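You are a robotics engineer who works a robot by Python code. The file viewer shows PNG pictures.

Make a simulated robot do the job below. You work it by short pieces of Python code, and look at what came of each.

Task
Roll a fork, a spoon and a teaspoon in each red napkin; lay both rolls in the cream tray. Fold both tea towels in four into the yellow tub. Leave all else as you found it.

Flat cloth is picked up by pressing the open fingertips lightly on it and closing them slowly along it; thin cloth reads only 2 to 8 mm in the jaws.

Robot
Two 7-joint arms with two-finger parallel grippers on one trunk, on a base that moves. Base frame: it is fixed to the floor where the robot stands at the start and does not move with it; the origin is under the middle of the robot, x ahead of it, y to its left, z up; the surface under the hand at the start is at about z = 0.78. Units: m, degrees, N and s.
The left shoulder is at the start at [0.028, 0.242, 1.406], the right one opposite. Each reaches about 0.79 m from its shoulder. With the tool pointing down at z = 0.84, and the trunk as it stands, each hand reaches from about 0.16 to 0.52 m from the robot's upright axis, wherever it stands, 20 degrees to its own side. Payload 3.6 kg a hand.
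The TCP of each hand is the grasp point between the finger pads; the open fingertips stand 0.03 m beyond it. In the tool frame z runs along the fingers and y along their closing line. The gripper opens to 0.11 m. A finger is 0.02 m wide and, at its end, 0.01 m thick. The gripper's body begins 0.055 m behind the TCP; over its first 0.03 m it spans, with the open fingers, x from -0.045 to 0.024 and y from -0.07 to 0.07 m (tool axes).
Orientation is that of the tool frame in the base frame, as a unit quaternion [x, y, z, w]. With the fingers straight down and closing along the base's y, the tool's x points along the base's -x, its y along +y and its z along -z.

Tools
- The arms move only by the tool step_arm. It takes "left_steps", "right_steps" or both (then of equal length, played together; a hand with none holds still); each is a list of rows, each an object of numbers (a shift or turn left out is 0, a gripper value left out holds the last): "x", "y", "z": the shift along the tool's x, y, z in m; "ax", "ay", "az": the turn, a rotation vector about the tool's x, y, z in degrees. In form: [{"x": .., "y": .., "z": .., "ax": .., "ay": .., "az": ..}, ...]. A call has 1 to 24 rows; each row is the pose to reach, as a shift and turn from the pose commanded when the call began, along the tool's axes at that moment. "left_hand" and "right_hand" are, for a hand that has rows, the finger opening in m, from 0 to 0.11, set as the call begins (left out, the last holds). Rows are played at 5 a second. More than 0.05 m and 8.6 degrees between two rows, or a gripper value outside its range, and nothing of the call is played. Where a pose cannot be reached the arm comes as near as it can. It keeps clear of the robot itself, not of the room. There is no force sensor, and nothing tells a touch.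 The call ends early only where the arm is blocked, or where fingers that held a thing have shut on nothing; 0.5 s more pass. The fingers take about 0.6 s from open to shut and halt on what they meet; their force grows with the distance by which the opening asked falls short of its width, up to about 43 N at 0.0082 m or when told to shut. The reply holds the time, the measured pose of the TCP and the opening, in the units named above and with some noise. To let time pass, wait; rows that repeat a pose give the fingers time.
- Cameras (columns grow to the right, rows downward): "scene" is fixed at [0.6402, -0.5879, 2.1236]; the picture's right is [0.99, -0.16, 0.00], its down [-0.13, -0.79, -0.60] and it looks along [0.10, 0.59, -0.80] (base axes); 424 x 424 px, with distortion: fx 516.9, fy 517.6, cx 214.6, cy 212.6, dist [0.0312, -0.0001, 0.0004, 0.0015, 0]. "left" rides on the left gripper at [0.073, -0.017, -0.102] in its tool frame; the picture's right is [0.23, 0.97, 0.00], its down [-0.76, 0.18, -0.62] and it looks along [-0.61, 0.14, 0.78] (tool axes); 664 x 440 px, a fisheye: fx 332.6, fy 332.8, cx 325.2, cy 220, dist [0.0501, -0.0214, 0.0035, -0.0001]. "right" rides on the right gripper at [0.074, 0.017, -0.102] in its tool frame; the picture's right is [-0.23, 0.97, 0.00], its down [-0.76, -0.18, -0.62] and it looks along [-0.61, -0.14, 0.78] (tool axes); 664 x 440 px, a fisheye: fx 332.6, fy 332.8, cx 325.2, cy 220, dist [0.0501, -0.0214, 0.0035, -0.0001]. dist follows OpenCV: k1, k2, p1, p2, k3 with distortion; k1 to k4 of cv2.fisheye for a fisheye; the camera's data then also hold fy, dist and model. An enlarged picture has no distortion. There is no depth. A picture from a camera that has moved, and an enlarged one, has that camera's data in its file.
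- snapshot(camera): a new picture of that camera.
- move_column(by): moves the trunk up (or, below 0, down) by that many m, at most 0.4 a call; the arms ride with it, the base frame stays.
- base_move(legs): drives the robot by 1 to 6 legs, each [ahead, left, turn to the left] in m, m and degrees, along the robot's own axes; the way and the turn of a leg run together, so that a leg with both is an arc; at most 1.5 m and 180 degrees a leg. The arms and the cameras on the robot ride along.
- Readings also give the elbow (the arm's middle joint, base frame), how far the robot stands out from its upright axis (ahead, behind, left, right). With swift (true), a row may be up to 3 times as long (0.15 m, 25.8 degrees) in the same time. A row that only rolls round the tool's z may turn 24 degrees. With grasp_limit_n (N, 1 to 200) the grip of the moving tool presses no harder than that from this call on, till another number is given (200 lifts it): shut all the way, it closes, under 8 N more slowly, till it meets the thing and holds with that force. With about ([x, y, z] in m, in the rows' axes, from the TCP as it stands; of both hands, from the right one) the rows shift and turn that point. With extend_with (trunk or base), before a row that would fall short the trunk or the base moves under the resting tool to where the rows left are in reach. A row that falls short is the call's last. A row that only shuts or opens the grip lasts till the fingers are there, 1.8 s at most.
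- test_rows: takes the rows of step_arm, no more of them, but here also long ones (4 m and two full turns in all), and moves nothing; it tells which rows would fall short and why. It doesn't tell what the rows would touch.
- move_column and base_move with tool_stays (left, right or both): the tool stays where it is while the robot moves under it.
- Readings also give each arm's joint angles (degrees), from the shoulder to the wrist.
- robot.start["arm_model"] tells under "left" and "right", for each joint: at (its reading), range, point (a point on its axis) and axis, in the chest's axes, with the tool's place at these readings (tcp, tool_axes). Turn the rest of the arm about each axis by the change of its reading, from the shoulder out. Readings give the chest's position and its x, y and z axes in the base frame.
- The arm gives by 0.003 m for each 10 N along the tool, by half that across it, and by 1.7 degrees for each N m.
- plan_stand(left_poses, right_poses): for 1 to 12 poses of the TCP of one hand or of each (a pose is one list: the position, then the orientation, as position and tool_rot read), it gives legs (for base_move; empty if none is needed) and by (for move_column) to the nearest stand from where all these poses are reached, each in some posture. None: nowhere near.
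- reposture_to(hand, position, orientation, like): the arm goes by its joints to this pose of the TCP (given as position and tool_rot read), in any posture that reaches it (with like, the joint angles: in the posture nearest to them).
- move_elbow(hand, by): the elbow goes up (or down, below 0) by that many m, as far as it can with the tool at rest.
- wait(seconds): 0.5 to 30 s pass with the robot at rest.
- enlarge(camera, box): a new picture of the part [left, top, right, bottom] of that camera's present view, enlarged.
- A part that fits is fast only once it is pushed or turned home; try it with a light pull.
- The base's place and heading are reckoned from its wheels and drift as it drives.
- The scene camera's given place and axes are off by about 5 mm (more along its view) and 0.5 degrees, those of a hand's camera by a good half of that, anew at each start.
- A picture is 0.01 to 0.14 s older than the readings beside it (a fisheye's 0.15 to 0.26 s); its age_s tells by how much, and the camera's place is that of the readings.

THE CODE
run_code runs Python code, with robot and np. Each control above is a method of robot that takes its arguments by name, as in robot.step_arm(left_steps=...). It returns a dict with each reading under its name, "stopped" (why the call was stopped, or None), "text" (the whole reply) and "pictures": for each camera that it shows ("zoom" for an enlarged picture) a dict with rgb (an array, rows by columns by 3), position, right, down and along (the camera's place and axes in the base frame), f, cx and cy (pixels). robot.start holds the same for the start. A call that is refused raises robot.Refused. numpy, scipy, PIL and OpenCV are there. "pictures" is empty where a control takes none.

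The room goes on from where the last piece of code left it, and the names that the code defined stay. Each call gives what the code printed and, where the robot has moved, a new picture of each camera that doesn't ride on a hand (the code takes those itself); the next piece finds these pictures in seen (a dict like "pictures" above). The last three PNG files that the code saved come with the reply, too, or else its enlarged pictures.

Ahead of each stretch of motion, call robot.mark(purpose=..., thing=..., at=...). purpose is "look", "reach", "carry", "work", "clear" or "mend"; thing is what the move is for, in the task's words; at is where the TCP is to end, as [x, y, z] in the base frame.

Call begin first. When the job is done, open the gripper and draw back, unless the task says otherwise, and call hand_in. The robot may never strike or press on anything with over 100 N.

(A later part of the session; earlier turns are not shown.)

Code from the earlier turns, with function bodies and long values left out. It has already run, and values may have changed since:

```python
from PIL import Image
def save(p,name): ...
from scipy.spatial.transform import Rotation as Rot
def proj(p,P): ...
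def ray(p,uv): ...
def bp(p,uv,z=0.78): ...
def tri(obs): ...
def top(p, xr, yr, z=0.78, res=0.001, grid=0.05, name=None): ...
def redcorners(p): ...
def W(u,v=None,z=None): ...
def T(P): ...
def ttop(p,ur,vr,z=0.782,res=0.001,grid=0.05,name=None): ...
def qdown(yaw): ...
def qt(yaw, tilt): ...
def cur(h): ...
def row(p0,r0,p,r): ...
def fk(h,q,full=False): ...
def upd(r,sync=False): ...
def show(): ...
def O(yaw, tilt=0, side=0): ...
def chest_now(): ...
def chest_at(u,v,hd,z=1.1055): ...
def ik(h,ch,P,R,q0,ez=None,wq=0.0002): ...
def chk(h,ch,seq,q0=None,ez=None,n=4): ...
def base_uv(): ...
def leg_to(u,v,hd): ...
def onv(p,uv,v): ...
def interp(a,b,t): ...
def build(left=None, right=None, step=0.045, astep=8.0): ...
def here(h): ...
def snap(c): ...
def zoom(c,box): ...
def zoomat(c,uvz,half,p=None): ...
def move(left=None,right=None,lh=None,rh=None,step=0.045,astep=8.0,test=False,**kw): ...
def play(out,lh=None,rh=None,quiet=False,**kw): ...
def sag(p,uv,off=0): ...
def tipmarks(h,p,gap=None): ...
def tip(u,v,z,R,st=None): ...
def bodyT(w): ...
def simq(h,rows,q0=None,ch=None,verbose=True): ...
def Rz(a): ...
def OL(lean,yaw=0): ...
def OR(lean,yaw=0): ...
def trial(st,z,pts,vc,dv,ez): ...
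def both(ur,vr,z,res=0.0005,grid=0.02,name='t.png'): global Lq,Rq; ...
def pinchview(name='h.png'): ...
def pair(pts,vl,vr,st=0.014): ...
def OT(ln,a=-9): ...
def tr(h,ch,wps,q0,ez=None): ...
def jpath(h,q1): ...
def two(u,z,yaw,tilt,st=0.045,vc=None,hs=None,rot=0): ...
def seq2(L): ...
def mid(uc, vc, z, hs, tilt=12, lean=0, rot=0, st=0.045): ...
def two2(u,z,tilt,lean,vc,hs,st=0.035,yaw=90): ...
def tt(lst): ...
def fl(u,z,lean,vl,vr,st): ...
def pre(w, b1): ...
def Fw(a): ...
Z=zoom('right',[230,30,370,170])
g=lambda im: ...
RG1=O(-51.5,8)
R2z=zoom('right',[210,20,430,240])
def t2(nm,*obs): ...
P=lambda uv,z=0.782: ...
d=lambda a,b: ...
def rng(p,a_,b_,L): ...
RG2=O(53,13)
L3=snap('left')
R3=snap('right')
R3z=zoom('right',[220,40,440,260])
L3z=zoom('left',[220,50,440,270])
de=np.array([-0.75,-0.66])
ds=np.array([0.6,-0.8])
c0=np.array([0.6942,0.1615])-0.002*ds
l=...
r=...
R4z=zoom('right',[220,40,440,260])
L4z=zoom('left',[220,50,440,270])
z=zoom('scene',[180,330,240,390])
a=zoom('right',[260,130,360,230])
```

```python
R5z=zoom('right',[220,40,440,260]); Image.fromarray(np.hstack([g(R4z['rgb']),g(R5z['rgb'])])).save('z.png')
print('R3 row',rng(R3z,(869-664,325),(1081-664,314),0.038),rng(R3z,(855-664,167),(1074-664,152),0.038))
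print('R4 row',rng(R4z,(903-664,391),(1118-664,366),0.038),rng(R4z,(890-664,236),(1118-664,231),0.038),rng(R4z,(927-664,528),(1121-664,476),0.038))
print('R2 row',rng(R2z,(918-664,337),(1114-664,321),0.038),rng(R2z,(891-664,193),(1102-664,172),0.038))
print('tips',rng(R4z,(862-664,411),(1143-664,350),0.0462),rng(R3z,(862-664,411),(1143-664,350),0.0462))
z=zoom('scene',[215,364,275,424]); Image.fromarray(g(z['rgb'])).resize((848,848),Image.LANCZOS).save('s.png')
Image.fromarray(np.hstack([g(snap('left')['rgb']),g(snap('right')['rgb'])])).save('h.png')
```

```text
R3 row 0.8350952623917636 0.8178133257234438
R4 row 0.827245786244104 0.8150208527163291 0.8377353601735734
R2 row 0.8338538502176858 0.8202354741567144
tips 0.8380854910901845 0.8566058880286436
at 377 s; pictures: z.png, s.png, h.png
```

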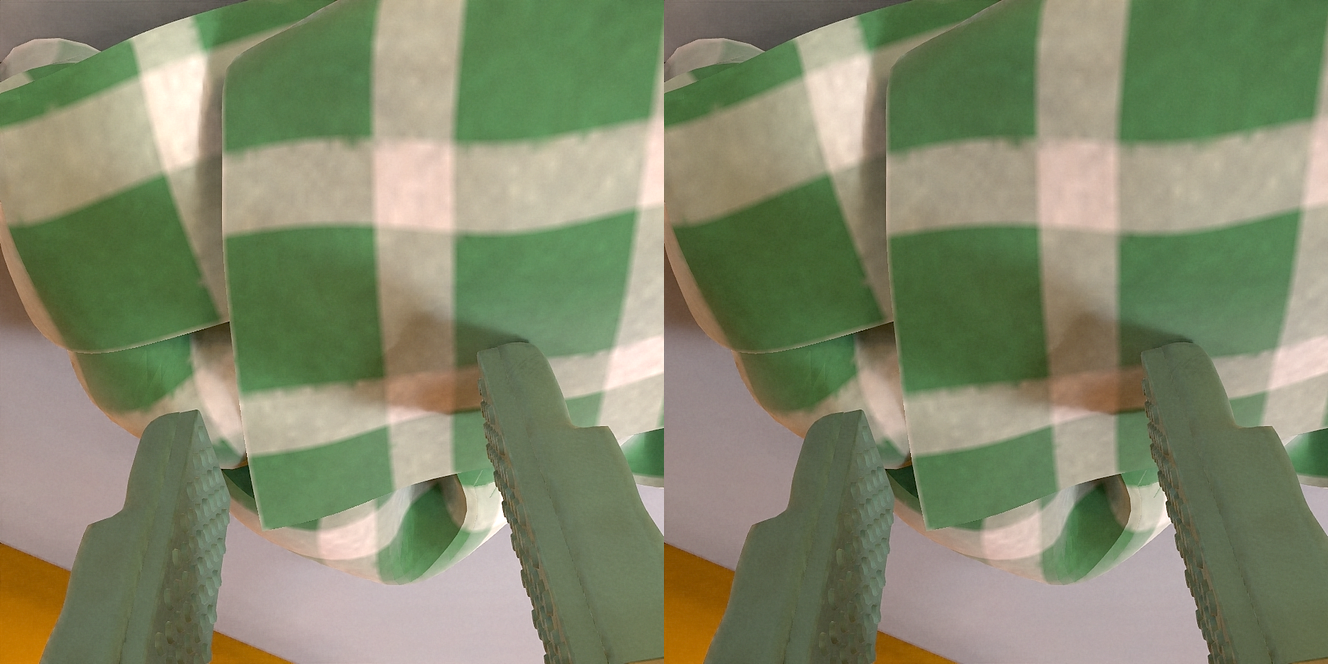

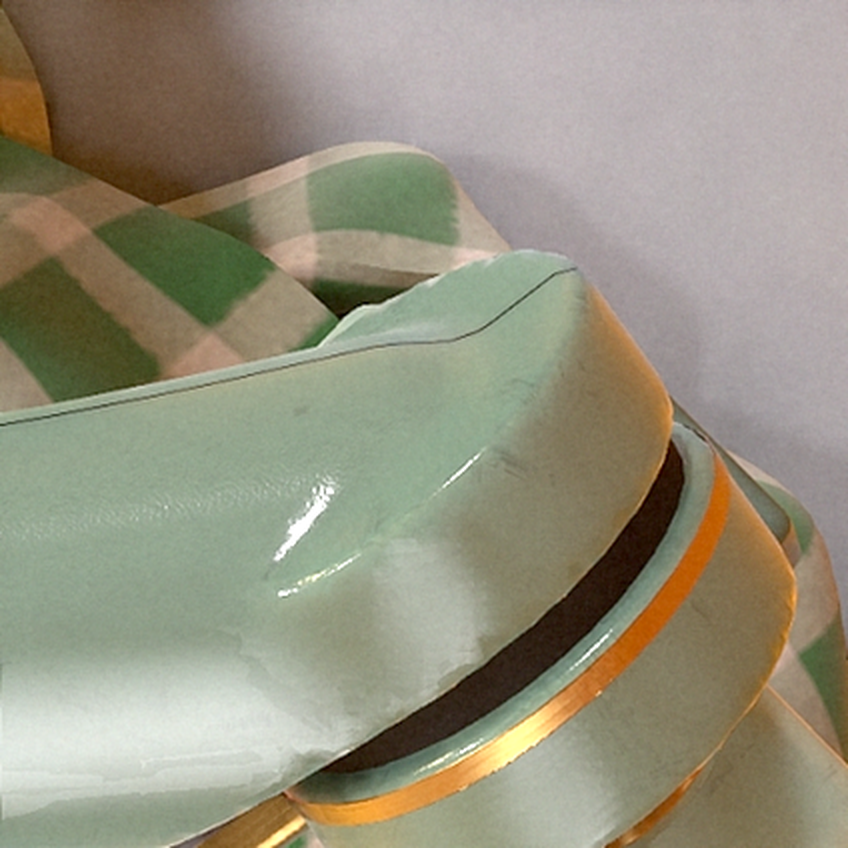

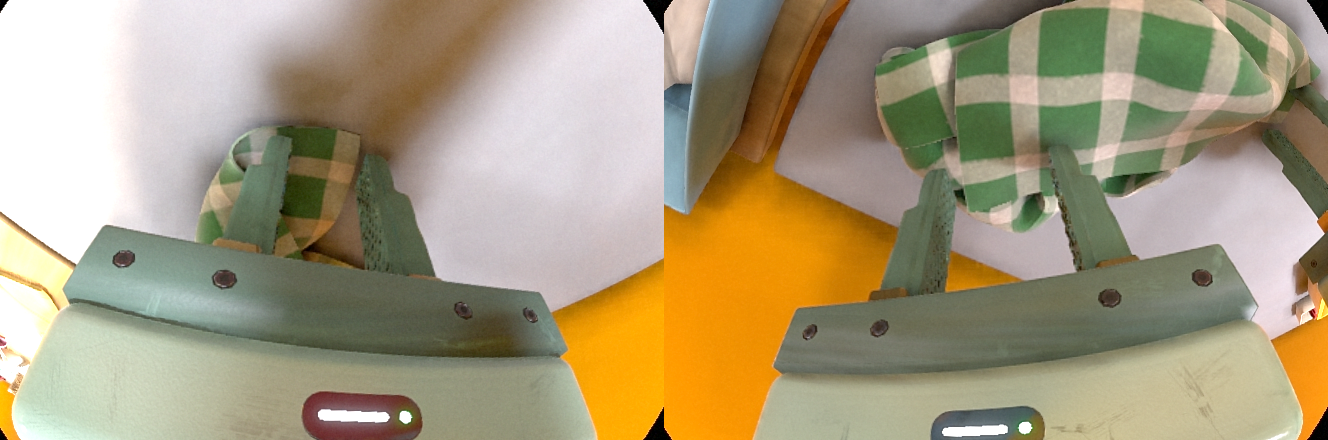

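```python
def crop(im,box,k):
    a=Image.fromarray(g(im['rgb'])).crop(box); return np.array(a.resize((a.width*k,a.height*k),Image.LANCZOS))
A=crop(R2z,(190,310,590,520),3); B=crop(R3z,(150,320,550,530),3); C=crop(R4z,(180,390,580,600),3)
Image.fromarray(np.vstack([A,B,C])).save('z.png')
Image.fromarray(crop(Z,(180,100,520,664),2)).save('s.png')
```

```text
at 377 s; pictures: z.png, s.png
```

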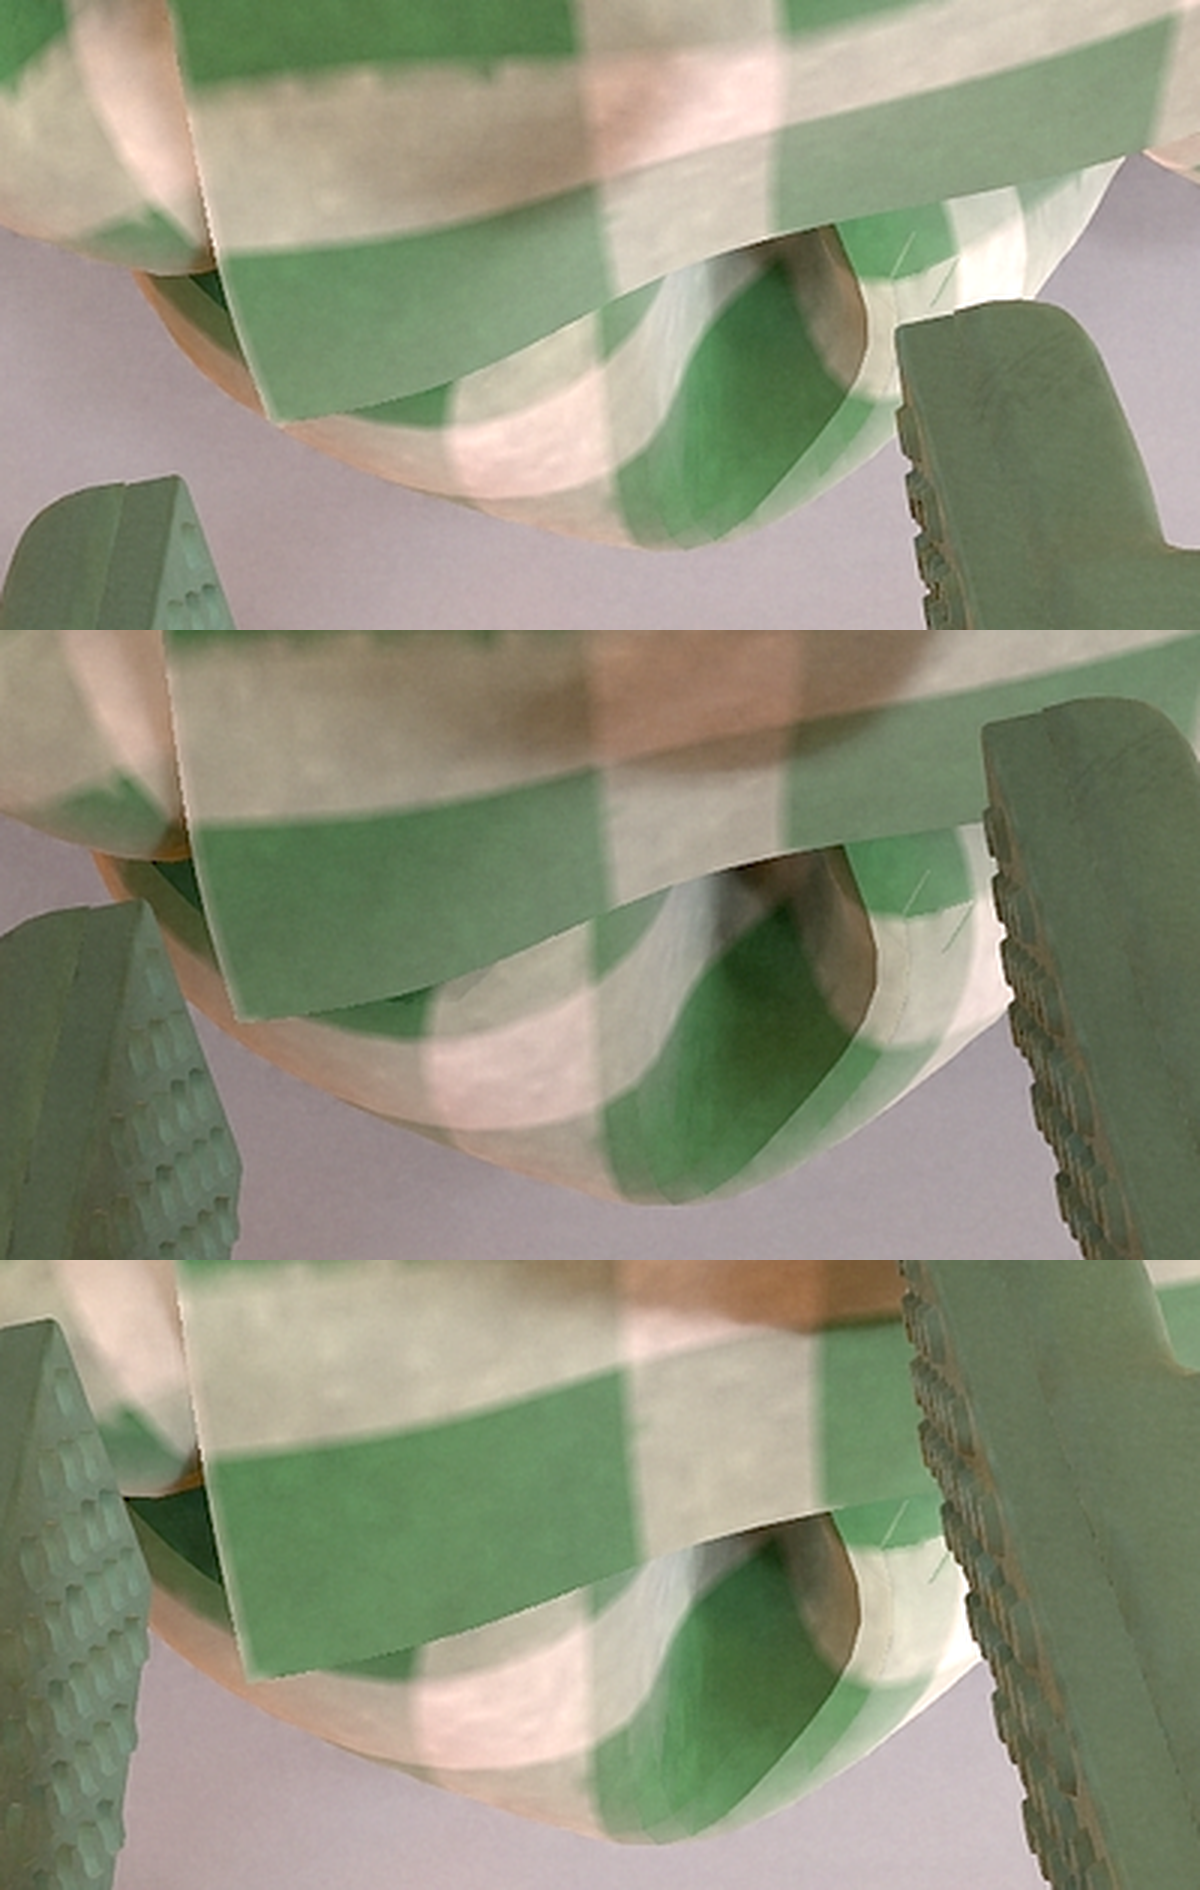

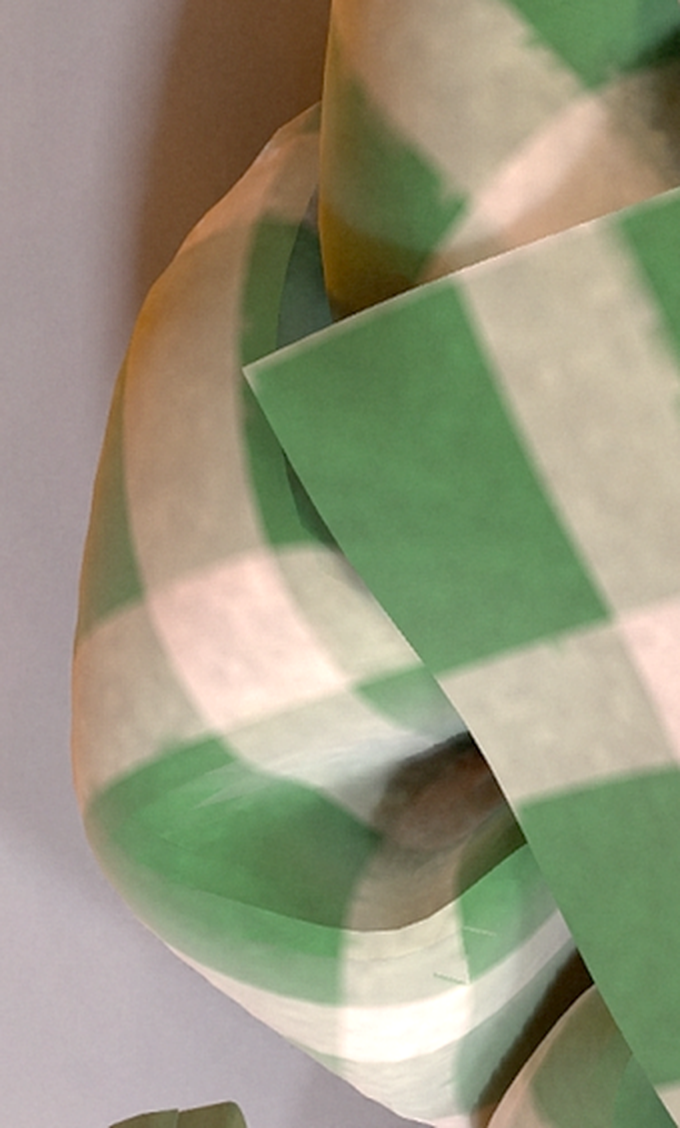

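```python
a_=lambda x,y:(R2z,(190+x/3,310+y/3)); b_=lambda x,y:(R3z,(150+x/3,320+(y-630)/3)); c_=lambda x,y:(R4z,(180+x/3,390+(y-1260)/3)); z_=lambda x,y:(Z,(180+x/2,100+y/2))
t2('pink a',a_(447,428),b_(425,1040),z_(275,548))
t2('pink b',a_(603,362),b_(597,980),z_(352,686))
t2('pink c',a_(612,470),b_(603,1103),z_(222,735))
t2('pink a 23',a_(447,428),b_(425,1040))
t2('pink b 23',a_(603,362),b_(597,980))
t2('pink b 34',c_(592,1620),b_(597,980))
t2('G2 z2',a_(274,420),z_(244,372))
t2('G2 23',a_(274,420),b_(240,1021))
t2('G2 34',c_(249,1681),b_(240,1021))
t2('loop2 green tip',a_(150,208),b_(123,775))
t2('loop2 green tip 34',c_(125,1405),b_(123,775))
t2('loop2 green tip z',z_(468,208),b_(123,775),a_(150,208))
t2('side',a_(848,397),b_(858,1043),z_(343,1002))
```

```text
pink a [0.859  0.0276 0.8483] [0.0014 0.0007 0.002 ]
pink b [0.8511 0.0355 0.8446] [0.0013 0.0006 0.0019]
pink c [0.8591 0.0433 0.8449] [0.0012 0.0005 0.0017]
pink a 23 [0.8609 0.0306 0.8456] [0.0004 0.0004]
pink b 23 [0.8523 0.038  0.8426] [0.0004 0.0004]
pink b 34 [0.8663 0.0522 0.8218] [0.0001 0.0001]
G2 z2 [0.8654 0.0176 0.8471] [0.0017 0.0017]
G2 23 [0.8678 0.021  0.8441] [0.0004 0.0004]
G2 34 [0.8729 0.0251 0.8372] [0.0008 0.0008]
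loop2 green tip [0.859  0.0058 0.8397] [0.0003 0.0003]
loop2 green tip 34 [0.8767 0.0173 0.8135] [0.001 0.001]
loop2 green tip z [0.8549 0.0021 0.8454] [0.0019 0.0009 0.0012]
side [0.8454 0.0566 0.8427] [0.0007 0.0014 0.0021]
at 377 s; pictures: none, as the robot has not moved
```

```python
robot.mark(purpose='reach',thing='green checked tea towel',at=W(0.686,0.16,0.81).tolist())
RG1=O(-46,8)
l=[tip(0.6858,0.160,0.7865,RG1,0.01),tip(0.6858,0.160,0.7808,RG1,0.004)]
r=[tip(0.842,0.013,0.865,RG2,0.04),tip(0.81,-0.01,0.91,O(60,22),0.04)]
move(l,r,lh=0.029)
L5z=zoom('left',[220,50,440,270]); z=zoom('scene',[180,330,240,390])
Image.fromarray(np.hstack([g(L5z['rgb']),np.array(Image.fromarray(g(z['rgb'])).resize((664,664),Image.LANCZOS))])).save('z.png')
```

```text
t 378.2 stopped None base uv [0.186 0.246] hd -4.1 chest [0.247 0.243 1.18 ]
left uvz [0.6824 0.1626 0.8119] err [-0.5 -0.4  1.4] 0.4 gap 0.0294 elb [0.516 0.429 0.975] q [55.5, -2.1, -60.5, 73.2, 73.6, -112.4, 53.4]
right uvz [ 0.8038 -0.0193  0.9375] err [-0.6  0.4 -0.3] 0.3 gap 0.0462 elb [ 0.494 -0.17   1.08 ] q [74.6, 33.7, -57.2, 69.0, 107.0, -97.7, -6.8]
at 378 s; pictures: scene, z.png
```

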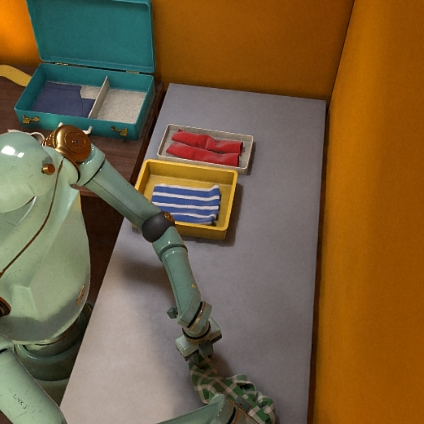

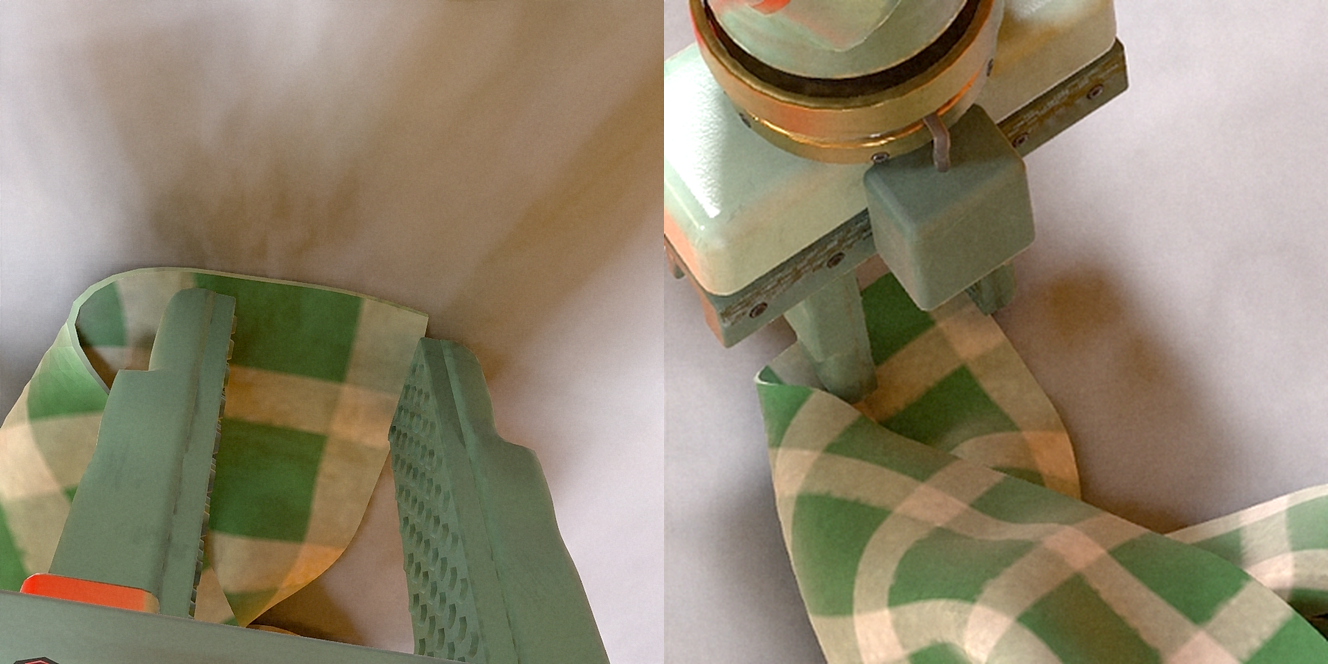

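```python
move([tip(0.6858,0.160,0.7797,RG1,0.004)],None,quiet=True)
r=upd(robot.step_arm(left_steps=[{}],left_hand=0.0,grasp_limit_n=7.5)); show()
L5z=zoom('left',[220,50,440,270]); z=zoom('scene',[180,330,240,390])
Image.fromarray(np.hstack([g(L5z['rgb']),np.array(Image.fromarray(g(z['rgb'])).resize((664,664),Image.LANCZOS))])).save('z.png')
```

```text
t 381.1 stopped None base uv [0.186 0.246] hd -4.1 chest [0.247 0.243 1.18 ]
left uvz [0.6823 0.1627 0.8119] err [-0.6 -0.3  2.5] 0.3 gap 0.0027 elb [0.516 0.43  0.975] q [55.4, -1.9, -60.4, 73.5, 73.5, -112.1, 53.2]
right uvz [ 0.8041 -0.0193  0.9383] err [-0.3  0.4  0.5] 0.2 gap 0.0462 elb [ 0.495 -0.17   1.081] q [74.7, 33.6, -57.2, 68.8, 107.1, -97.8, -6.9]
at 381 s; pictures: scene, z.png
```

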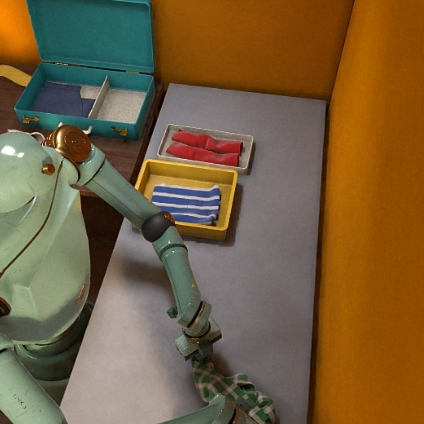

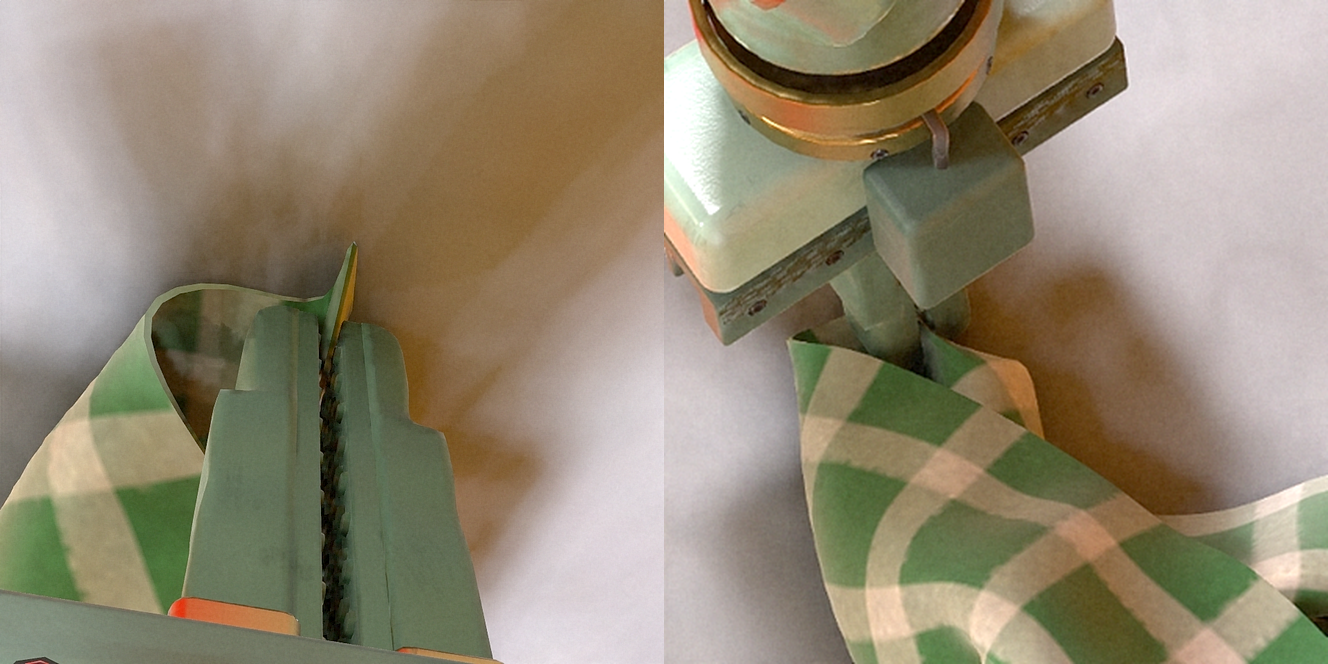

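```python
def Tl(d,a): return Rot.from_rotvec(W(np.sin(np.radians(d)),-np.cos(np.radians(d)),0)*np.radians(a))  # fingers lean toward azimuth d
print(T((Tl(-60,40)*O(0)).apply([0,0,1])))
for yw,tl in((60,40),(45,40),(75,45)):
    l=[tip(0.684,0.163,0.82,RG1,0.02),tip(0.66,0.21,0.95,Tl(-60,12)*O(-20),0.04),tip(0.61,0.29,1.12,Tl(-60,28)*O(20),0.04),tip(0.58,0.33,1.25,Tl(-60,tl)*O(yw),0.04)]
    r=[tip(0.80,-0.012,0.915,O(60,24),0.04),tip(0.73,-0.02,0.95,O(64,36),0.04),tip(0.63,0.0,0.98,O(68,50),0.04),tip(0.55,0.05,0.99,O(70,62),0.04)]
    out=build(l,r)
    for h in out: simq(h,out[h])
    move(l,r,test=True)
```

```text
[ 0.3213938  -0.5566704  -0.76604444]
left pred q [130.  55. -72. 125. 143. -90. 171.] elbow [0.468 0.709 1.291] lowest [0.519 0.431 0.977] err 0.000
right pred q [ 24.  85. -32. 135. 132. -36. -47.] elbow [ 0.262 -0.311  1.145] lowest [ 0.43  -0.233  1.071] err 0.000
19 rows; every row is in reach
left pred q [ 110.   47.  -47.  125.  144. -110.  171.] elbow [0.518 0.681 1.241] lowest [0.519 0.431 0.977] err 0.000
right pred q [ 24.  85. -33. 135. 132. -36. -47.] elbow [ 0.262 -0.311  1.145] lowest [ 0.43  -0.233  1.071] err 0.000
17 rows; every row is in reach
left pred q [ 154.   59. -101.  128.  142.  -69.  171.] elbow [0.41  0.727 1.326] lowest [0.519 0.431 0.977] err 0.000
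right pred q [ 24.  85. -32. 135. 132. -36. -47.] elbow [ 0.262 -0.311  1.145] lowest [ 0.43  -0.233  1.071] err 0.000
21 rows; every row is in reach
at 381 s; pictures: scene
```

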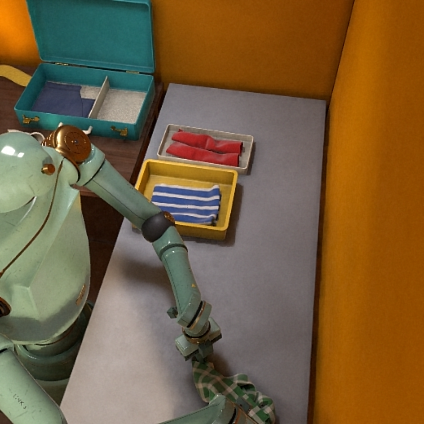

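```python
l=[tip(0.684,0.163,0.82,RG1,0.02),tip(0.67,0.20,0.95,Tl(-65,12)*O(-28),0.04),tip(0.655,0.26,1.12,Tl(-70,28)*O(-8),0.04),tip(0.645,0.30,1.25,Tl(-75,42)*O(10),0.035)]
r=[tip(0.80,-0.012,0.915,O(60,24),0.04),tip(0.73,-0.02,0.95,O(58,36),0.04),tip(0.64,0.0,0.98,O(56,50),0.04),tip(0.58,0.08,0.99,O(55,62),0.04)]
out=build(l,r)
for h in out: simq(h,out[h])
robot.mark(purpose='carry',thing='green checked tea towel',at=W(0.645,0.32,1.27).tolist())
upd(robot.step_arm(left_steps=[{}],left_hand=0.0,grasp_limit_n=30))
move(l,r)
L6=snap('left');R6=snap('right');Image.fromarray(np.hstack([g(L6['rgb']),g(R6['rgb'])])).save('h.png')
S6=zoom('scene',[130,200,290,360]); Image.fromarray(g(S6['rgb'])).resize((848,848),Image.LANCZOS).save('z.png')
```

```text
left pred q [  98.   35.  -40.  107.  142. -117.  131.] elbow [0.56  0.628 1.196] lowest [0.519 0.431 0.977] err 0.000
right pred q [ 29.  76. -37. 143.  77. -34.   9.] elbow [ 0.283 -0.301  1.097] lowest [ 0.425 -0.237  1.072] err 0.000
t 385.3 stopped None base uv [0.186 0.246] hd -4.1 chest [0.248 0.243 1.18 ]
left uvz [0.6399 0.3194 1.2725] err [ 0.1 -0.   0.2] 0.1 gap 0.0026 elb [0.563 0.623 1.192] q [97.0, 34.0, -37.8, 107.6, 142.4, -119.8, 132.5]
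right uvz [0.5644 0.0593 1.004 ] err [-0.4  1.  -0.1] 0.4 gap 0.0462 elb [ 0.283 -0.3    1.094] q [28.0, 75.2, -35.6, 143.3, 76.4, -35.0, 10.6]
at 386 s; pictures: scene, h.png, z.png
```

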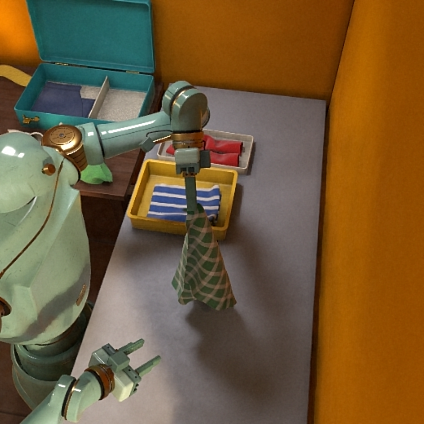

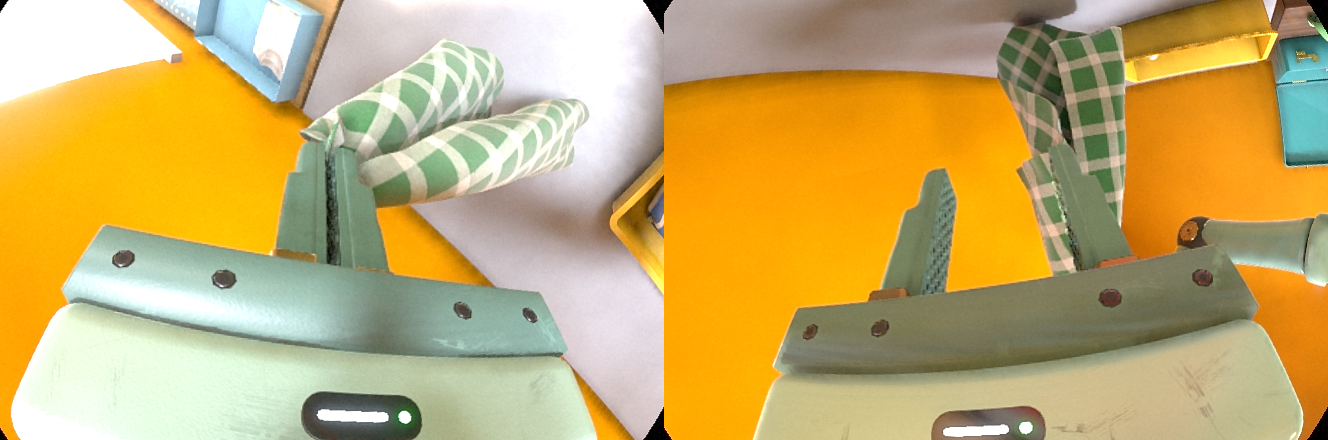

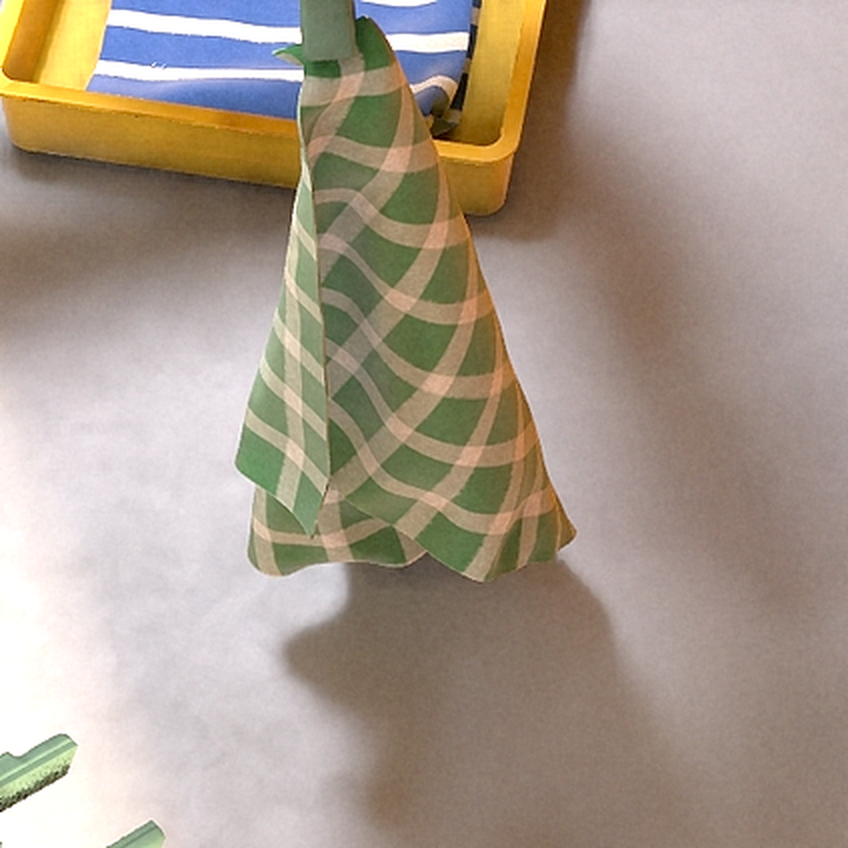

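```python
R6z=zoom('right',[290,10,510,280]); print(R6z['rgb'].shape)
Image.fromarray(g(R6z['rgb'])[::-1,::-1]).resize((R6z['rgb'].shape[1]*3//2,R6z['rgb'].shape[0]*3//2),Image.LANCZOS).save('h.png')
S7=zoom('scene',[160,250,230,320]); Image.fromarray(g(S7['rgb'])).resize((848,848),Image.LANCZOS).save('z.png')
L6z=zoom('left',[290,20,600,230]); Image.fromarray(L6z['rgb']).resize((L6z['rgb'].shape[1]*2,L6z['rgb'].shape[0]*2),Image.LANCZOS).save('s.png')
```

```text
(664, 664, 3)
at 390 s; pictures: h.png, z.png, s.png
```

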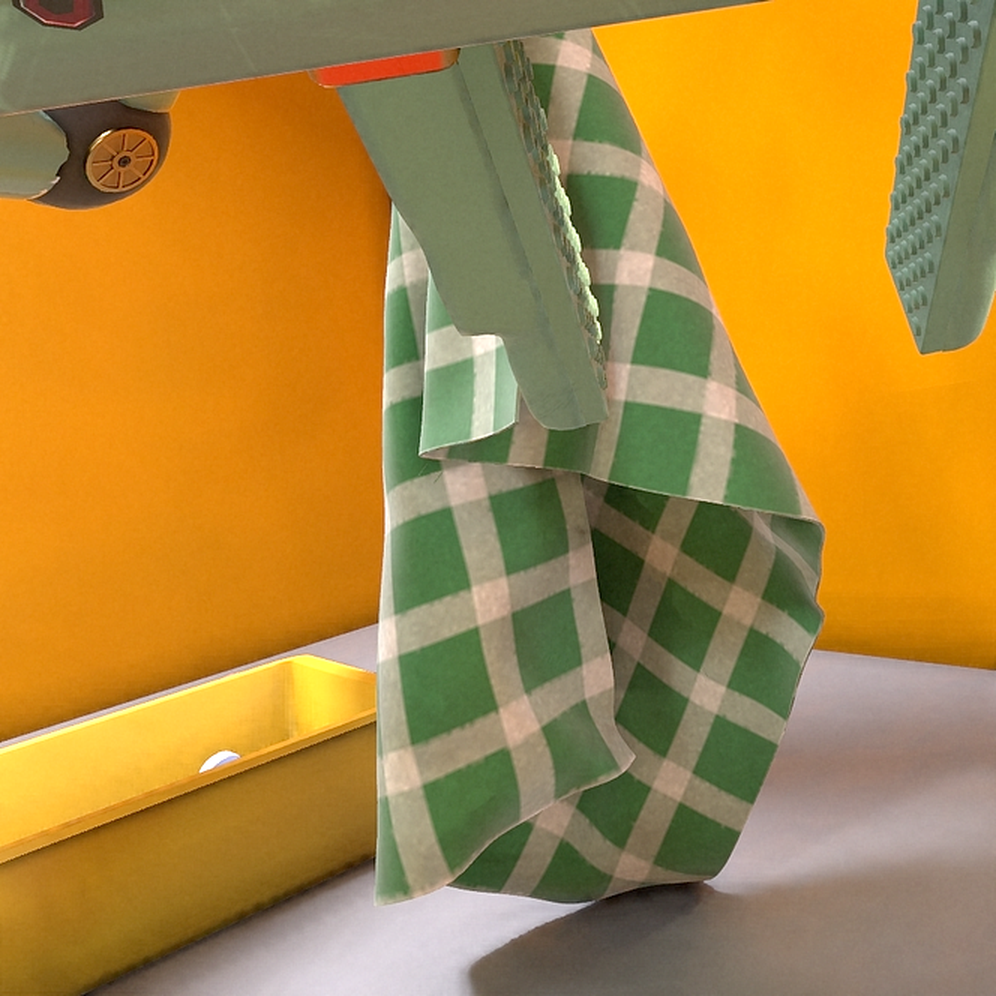

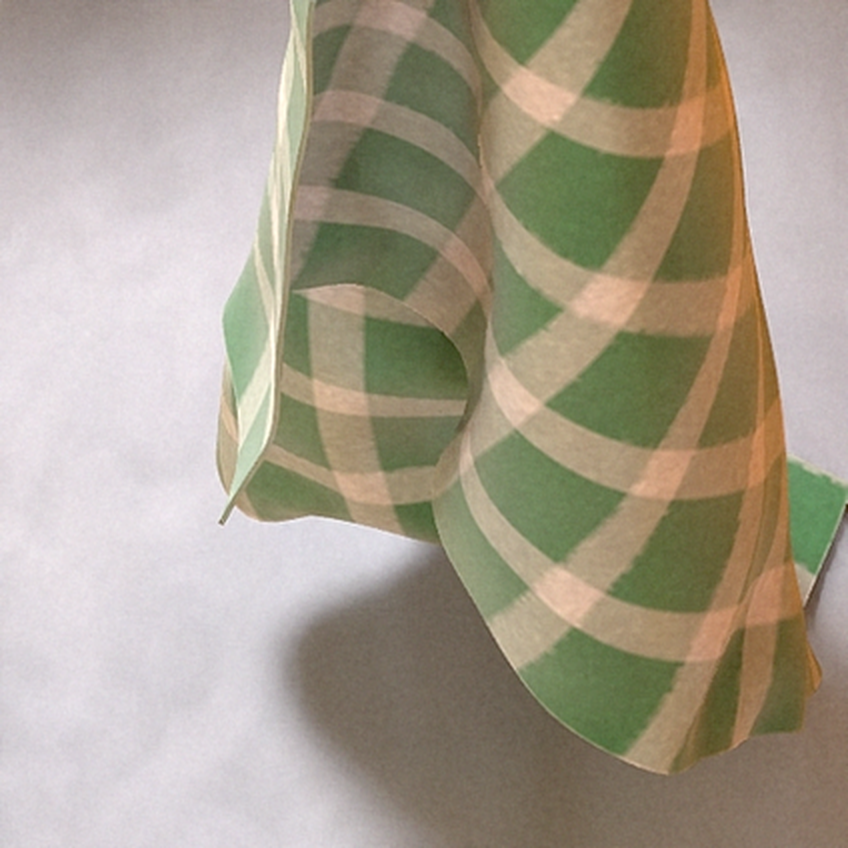

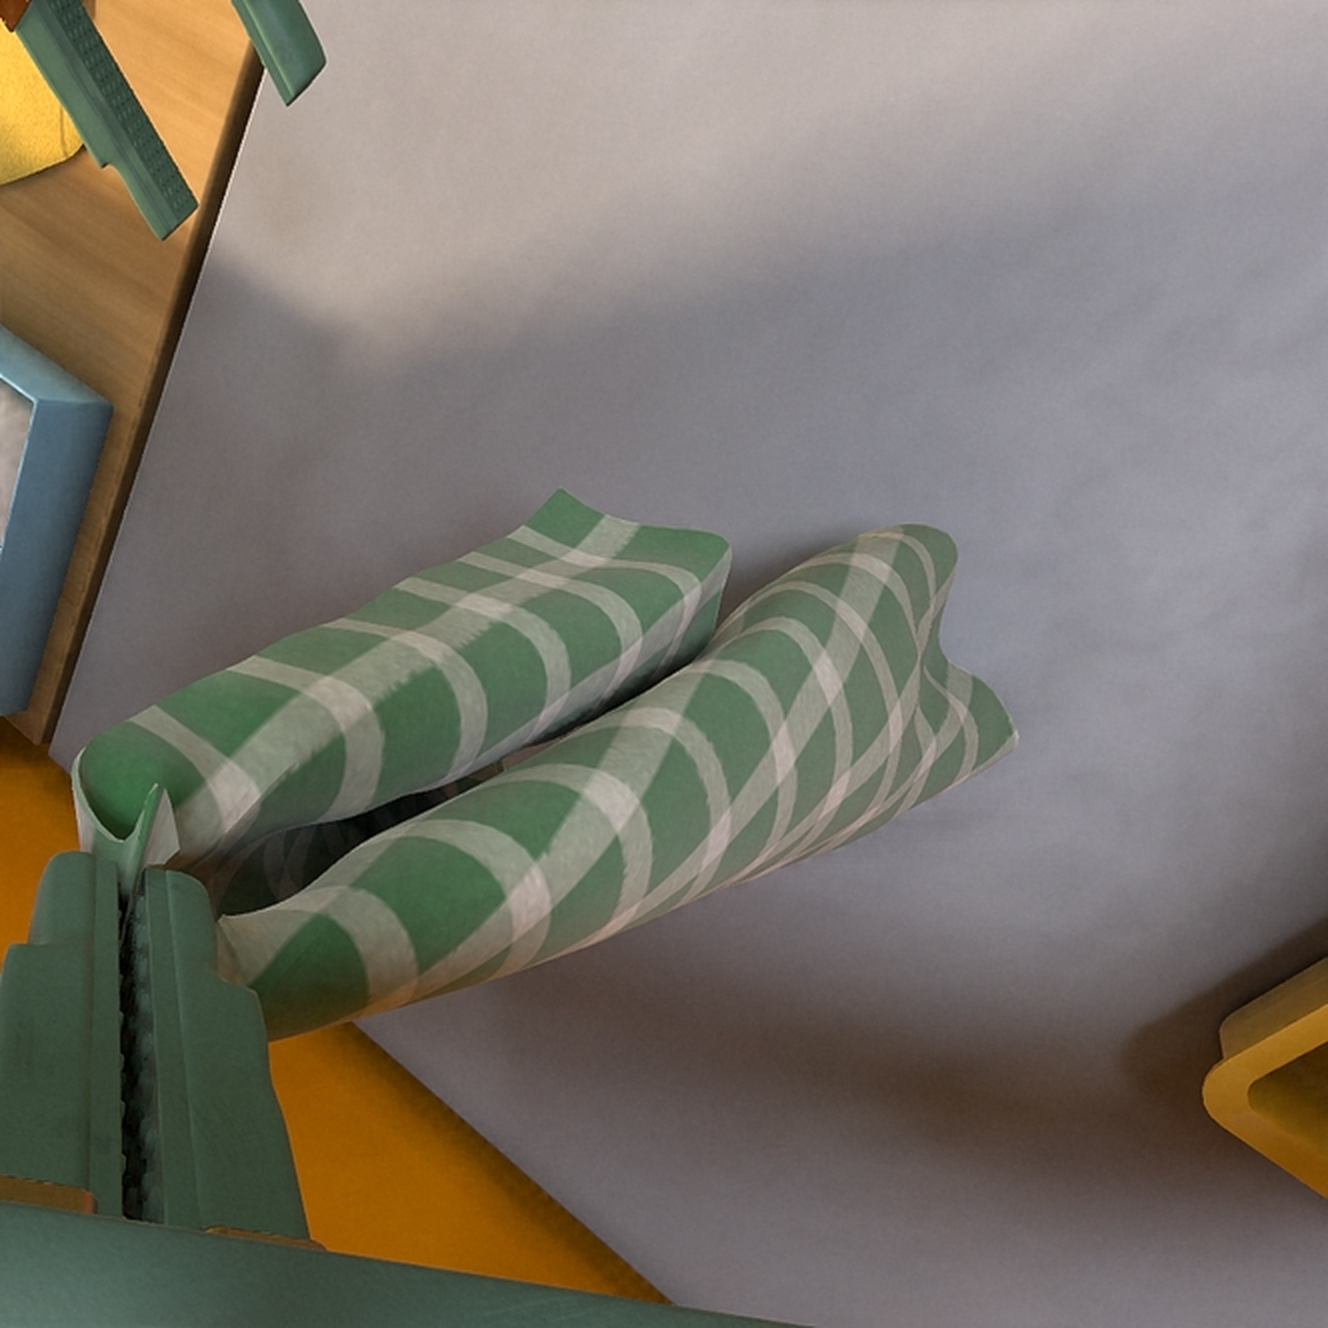

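```python
R6z=zoom('right',[330,100,430,200]); S7=zoom('scene',[160,250,230,320]); L6z=zoom('left',[400,20,520,140])
Image.fromarray(np.hstack([g(R6z['rgb']),L6z['rgb']])).save('h.png')
Image.fromarray(g(S7['rgb'])).resize((848,848),Image.LANCZOS).save('z.png')
```

```text
at 390 s; pictures: h.png, z.png
```

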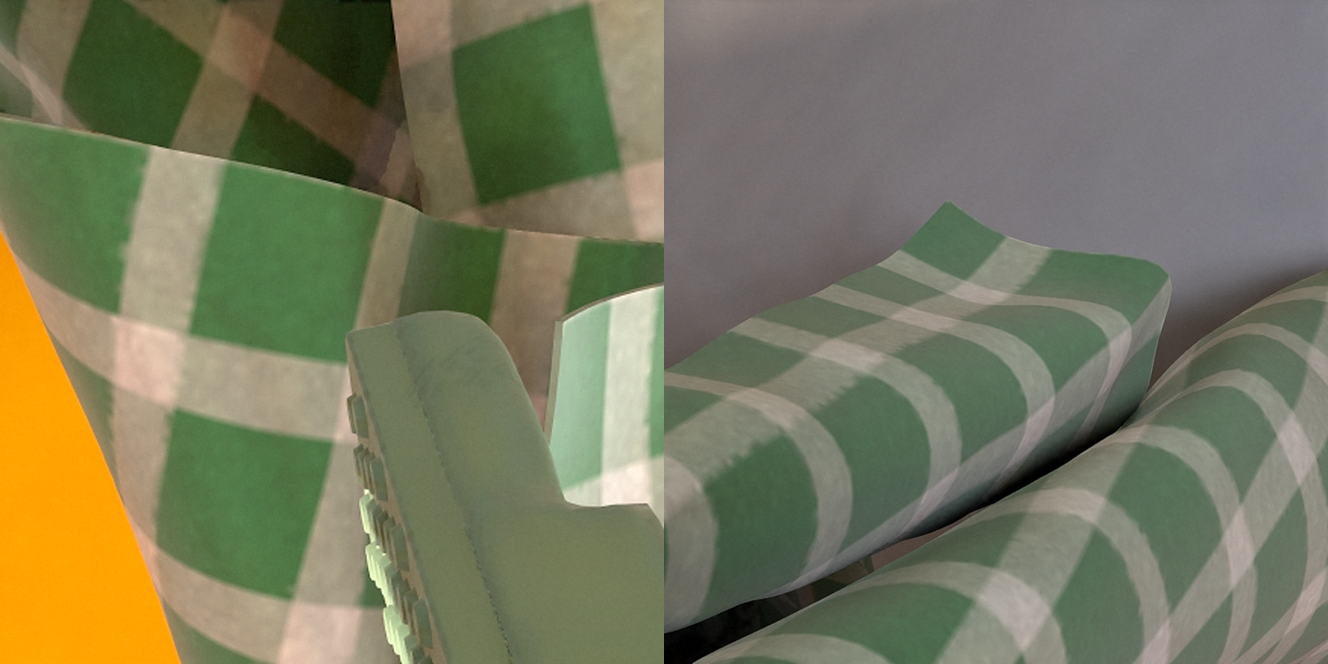

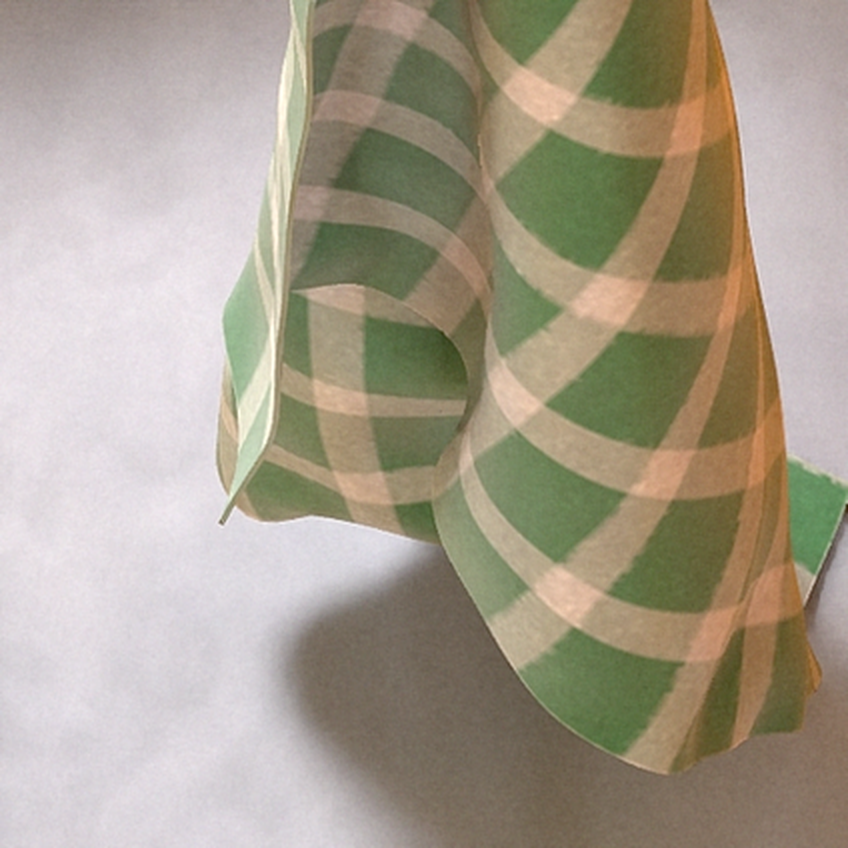

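```python
cR=(R6z,(560,321)); cL=(L6z,(949-664,201)); cS=(S7,(222/2,523/2))
t2('G2 all',cR,cL,cS); t2('G2 RL',cR,cL); t2('G2 RS',cR,cS); t2('G2 LS',cL,cS)
t2('long w a RL',(R6z,(609,299)),(L6z,(1006-664,236)))
t2('long w b RL',(R6z,(640,290)),(L6z,(1051-664,249)))
t2('x11 RL',(R6z,(604,476)),(L6z,(966-664,281)))
t2('short a LS',(L6z,(899-664,249)),(S7,(262/2,452/2)))
t2('fold LS',(L6z,(1168-664,272)),(S7,(223/2,320/2)))
print(T(R6z['position']),T(L6z['position']))
```

```text
G2 all [0.6082 0.2334 0.9859] [0.0036 0.004  0.0036]
G2 RL [0.6091 0.2372 0.9881] [0.0025 0.0025]
G2 RS [0.6057 0.2305 0.9866] [0.0024 0.0024]
G2 LS [0.6098 0.2327 0.9816] [0.0029 0.0029]
long w a RL [0.609  0.2535 0.9864] [0.0027 0.0027]
long w b RL [0.6076 0.2637 0.9857] [0.0016 0.0016]
x11 RL [0.616  0.2588 1.0121] [0.0026 0.0026]
short a LS [0.6186 0.2368 1.0071] [0.0029 0.0029]
fold LS [0.5995 0.2846 0.9725] [0.0039 0.0039]
[ 0.47817308 -0.034016    0.9873    ] [0.55195257 0.35776226 1.3555    ]
at 390 s; pictures: none, as the robot has not moved
```

```python
robot.mark(purpose='reach',thing='green checked tea towel',at=W(0.613,0.228,1.004).tolist())
RG=O(90,80)
r=[tip(0.605,0.16,1.0,O(80,75),0.035),tip(0.612,0.212,1.005,RG,0.025)]
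out=build(None,r); simq('right',out['right'])
move(None,r,rh=0.036)
R7z=zoom('right',[250,60,430,240]); S7=zoom('scene',[150,260,220,330]); L7z=zoom('left',[370,10,510,150])
Image.fromarray(np.hstack([g(R7z['rgb']),L7z['rgb']])).save('h.png')
Image.fromarray(g(S7['rgb'])).resize((848,848),Image.LANCZOS).save('z.png')
```

```text
right pred q [ 42.  38. -42. 112. 130. -61. -42.] elbow [ 0.398 -0.187  0.974] lowest [ 0.398 -0.187  0.974] err 0.000
t 391.5 stopped None base uv [0.186 0.246] hd -4.1 chest [0.248 0.243 1.18 ]
left uvz [0.6403 0.3196 1.2721] err [ 0.5  0.2 -0.2] 0.2 gap 0.0026 elb [0.563 0.623 1.192] q [97.0, 34.0, -37.8, 107.5, 142.4, -119.9, 132.4]
right uvz [0.612  0.1835 1.0098] err [ 0.   1.1 -0.4] 0.4 gap 0.0362 elb [ 0.401 -0.192  0.981] q [44.2, 39.1, -45.1, 111.5, 131.3, -58.8, -44.3]
at 392 s; pictures: scene, h.png, z.png
```

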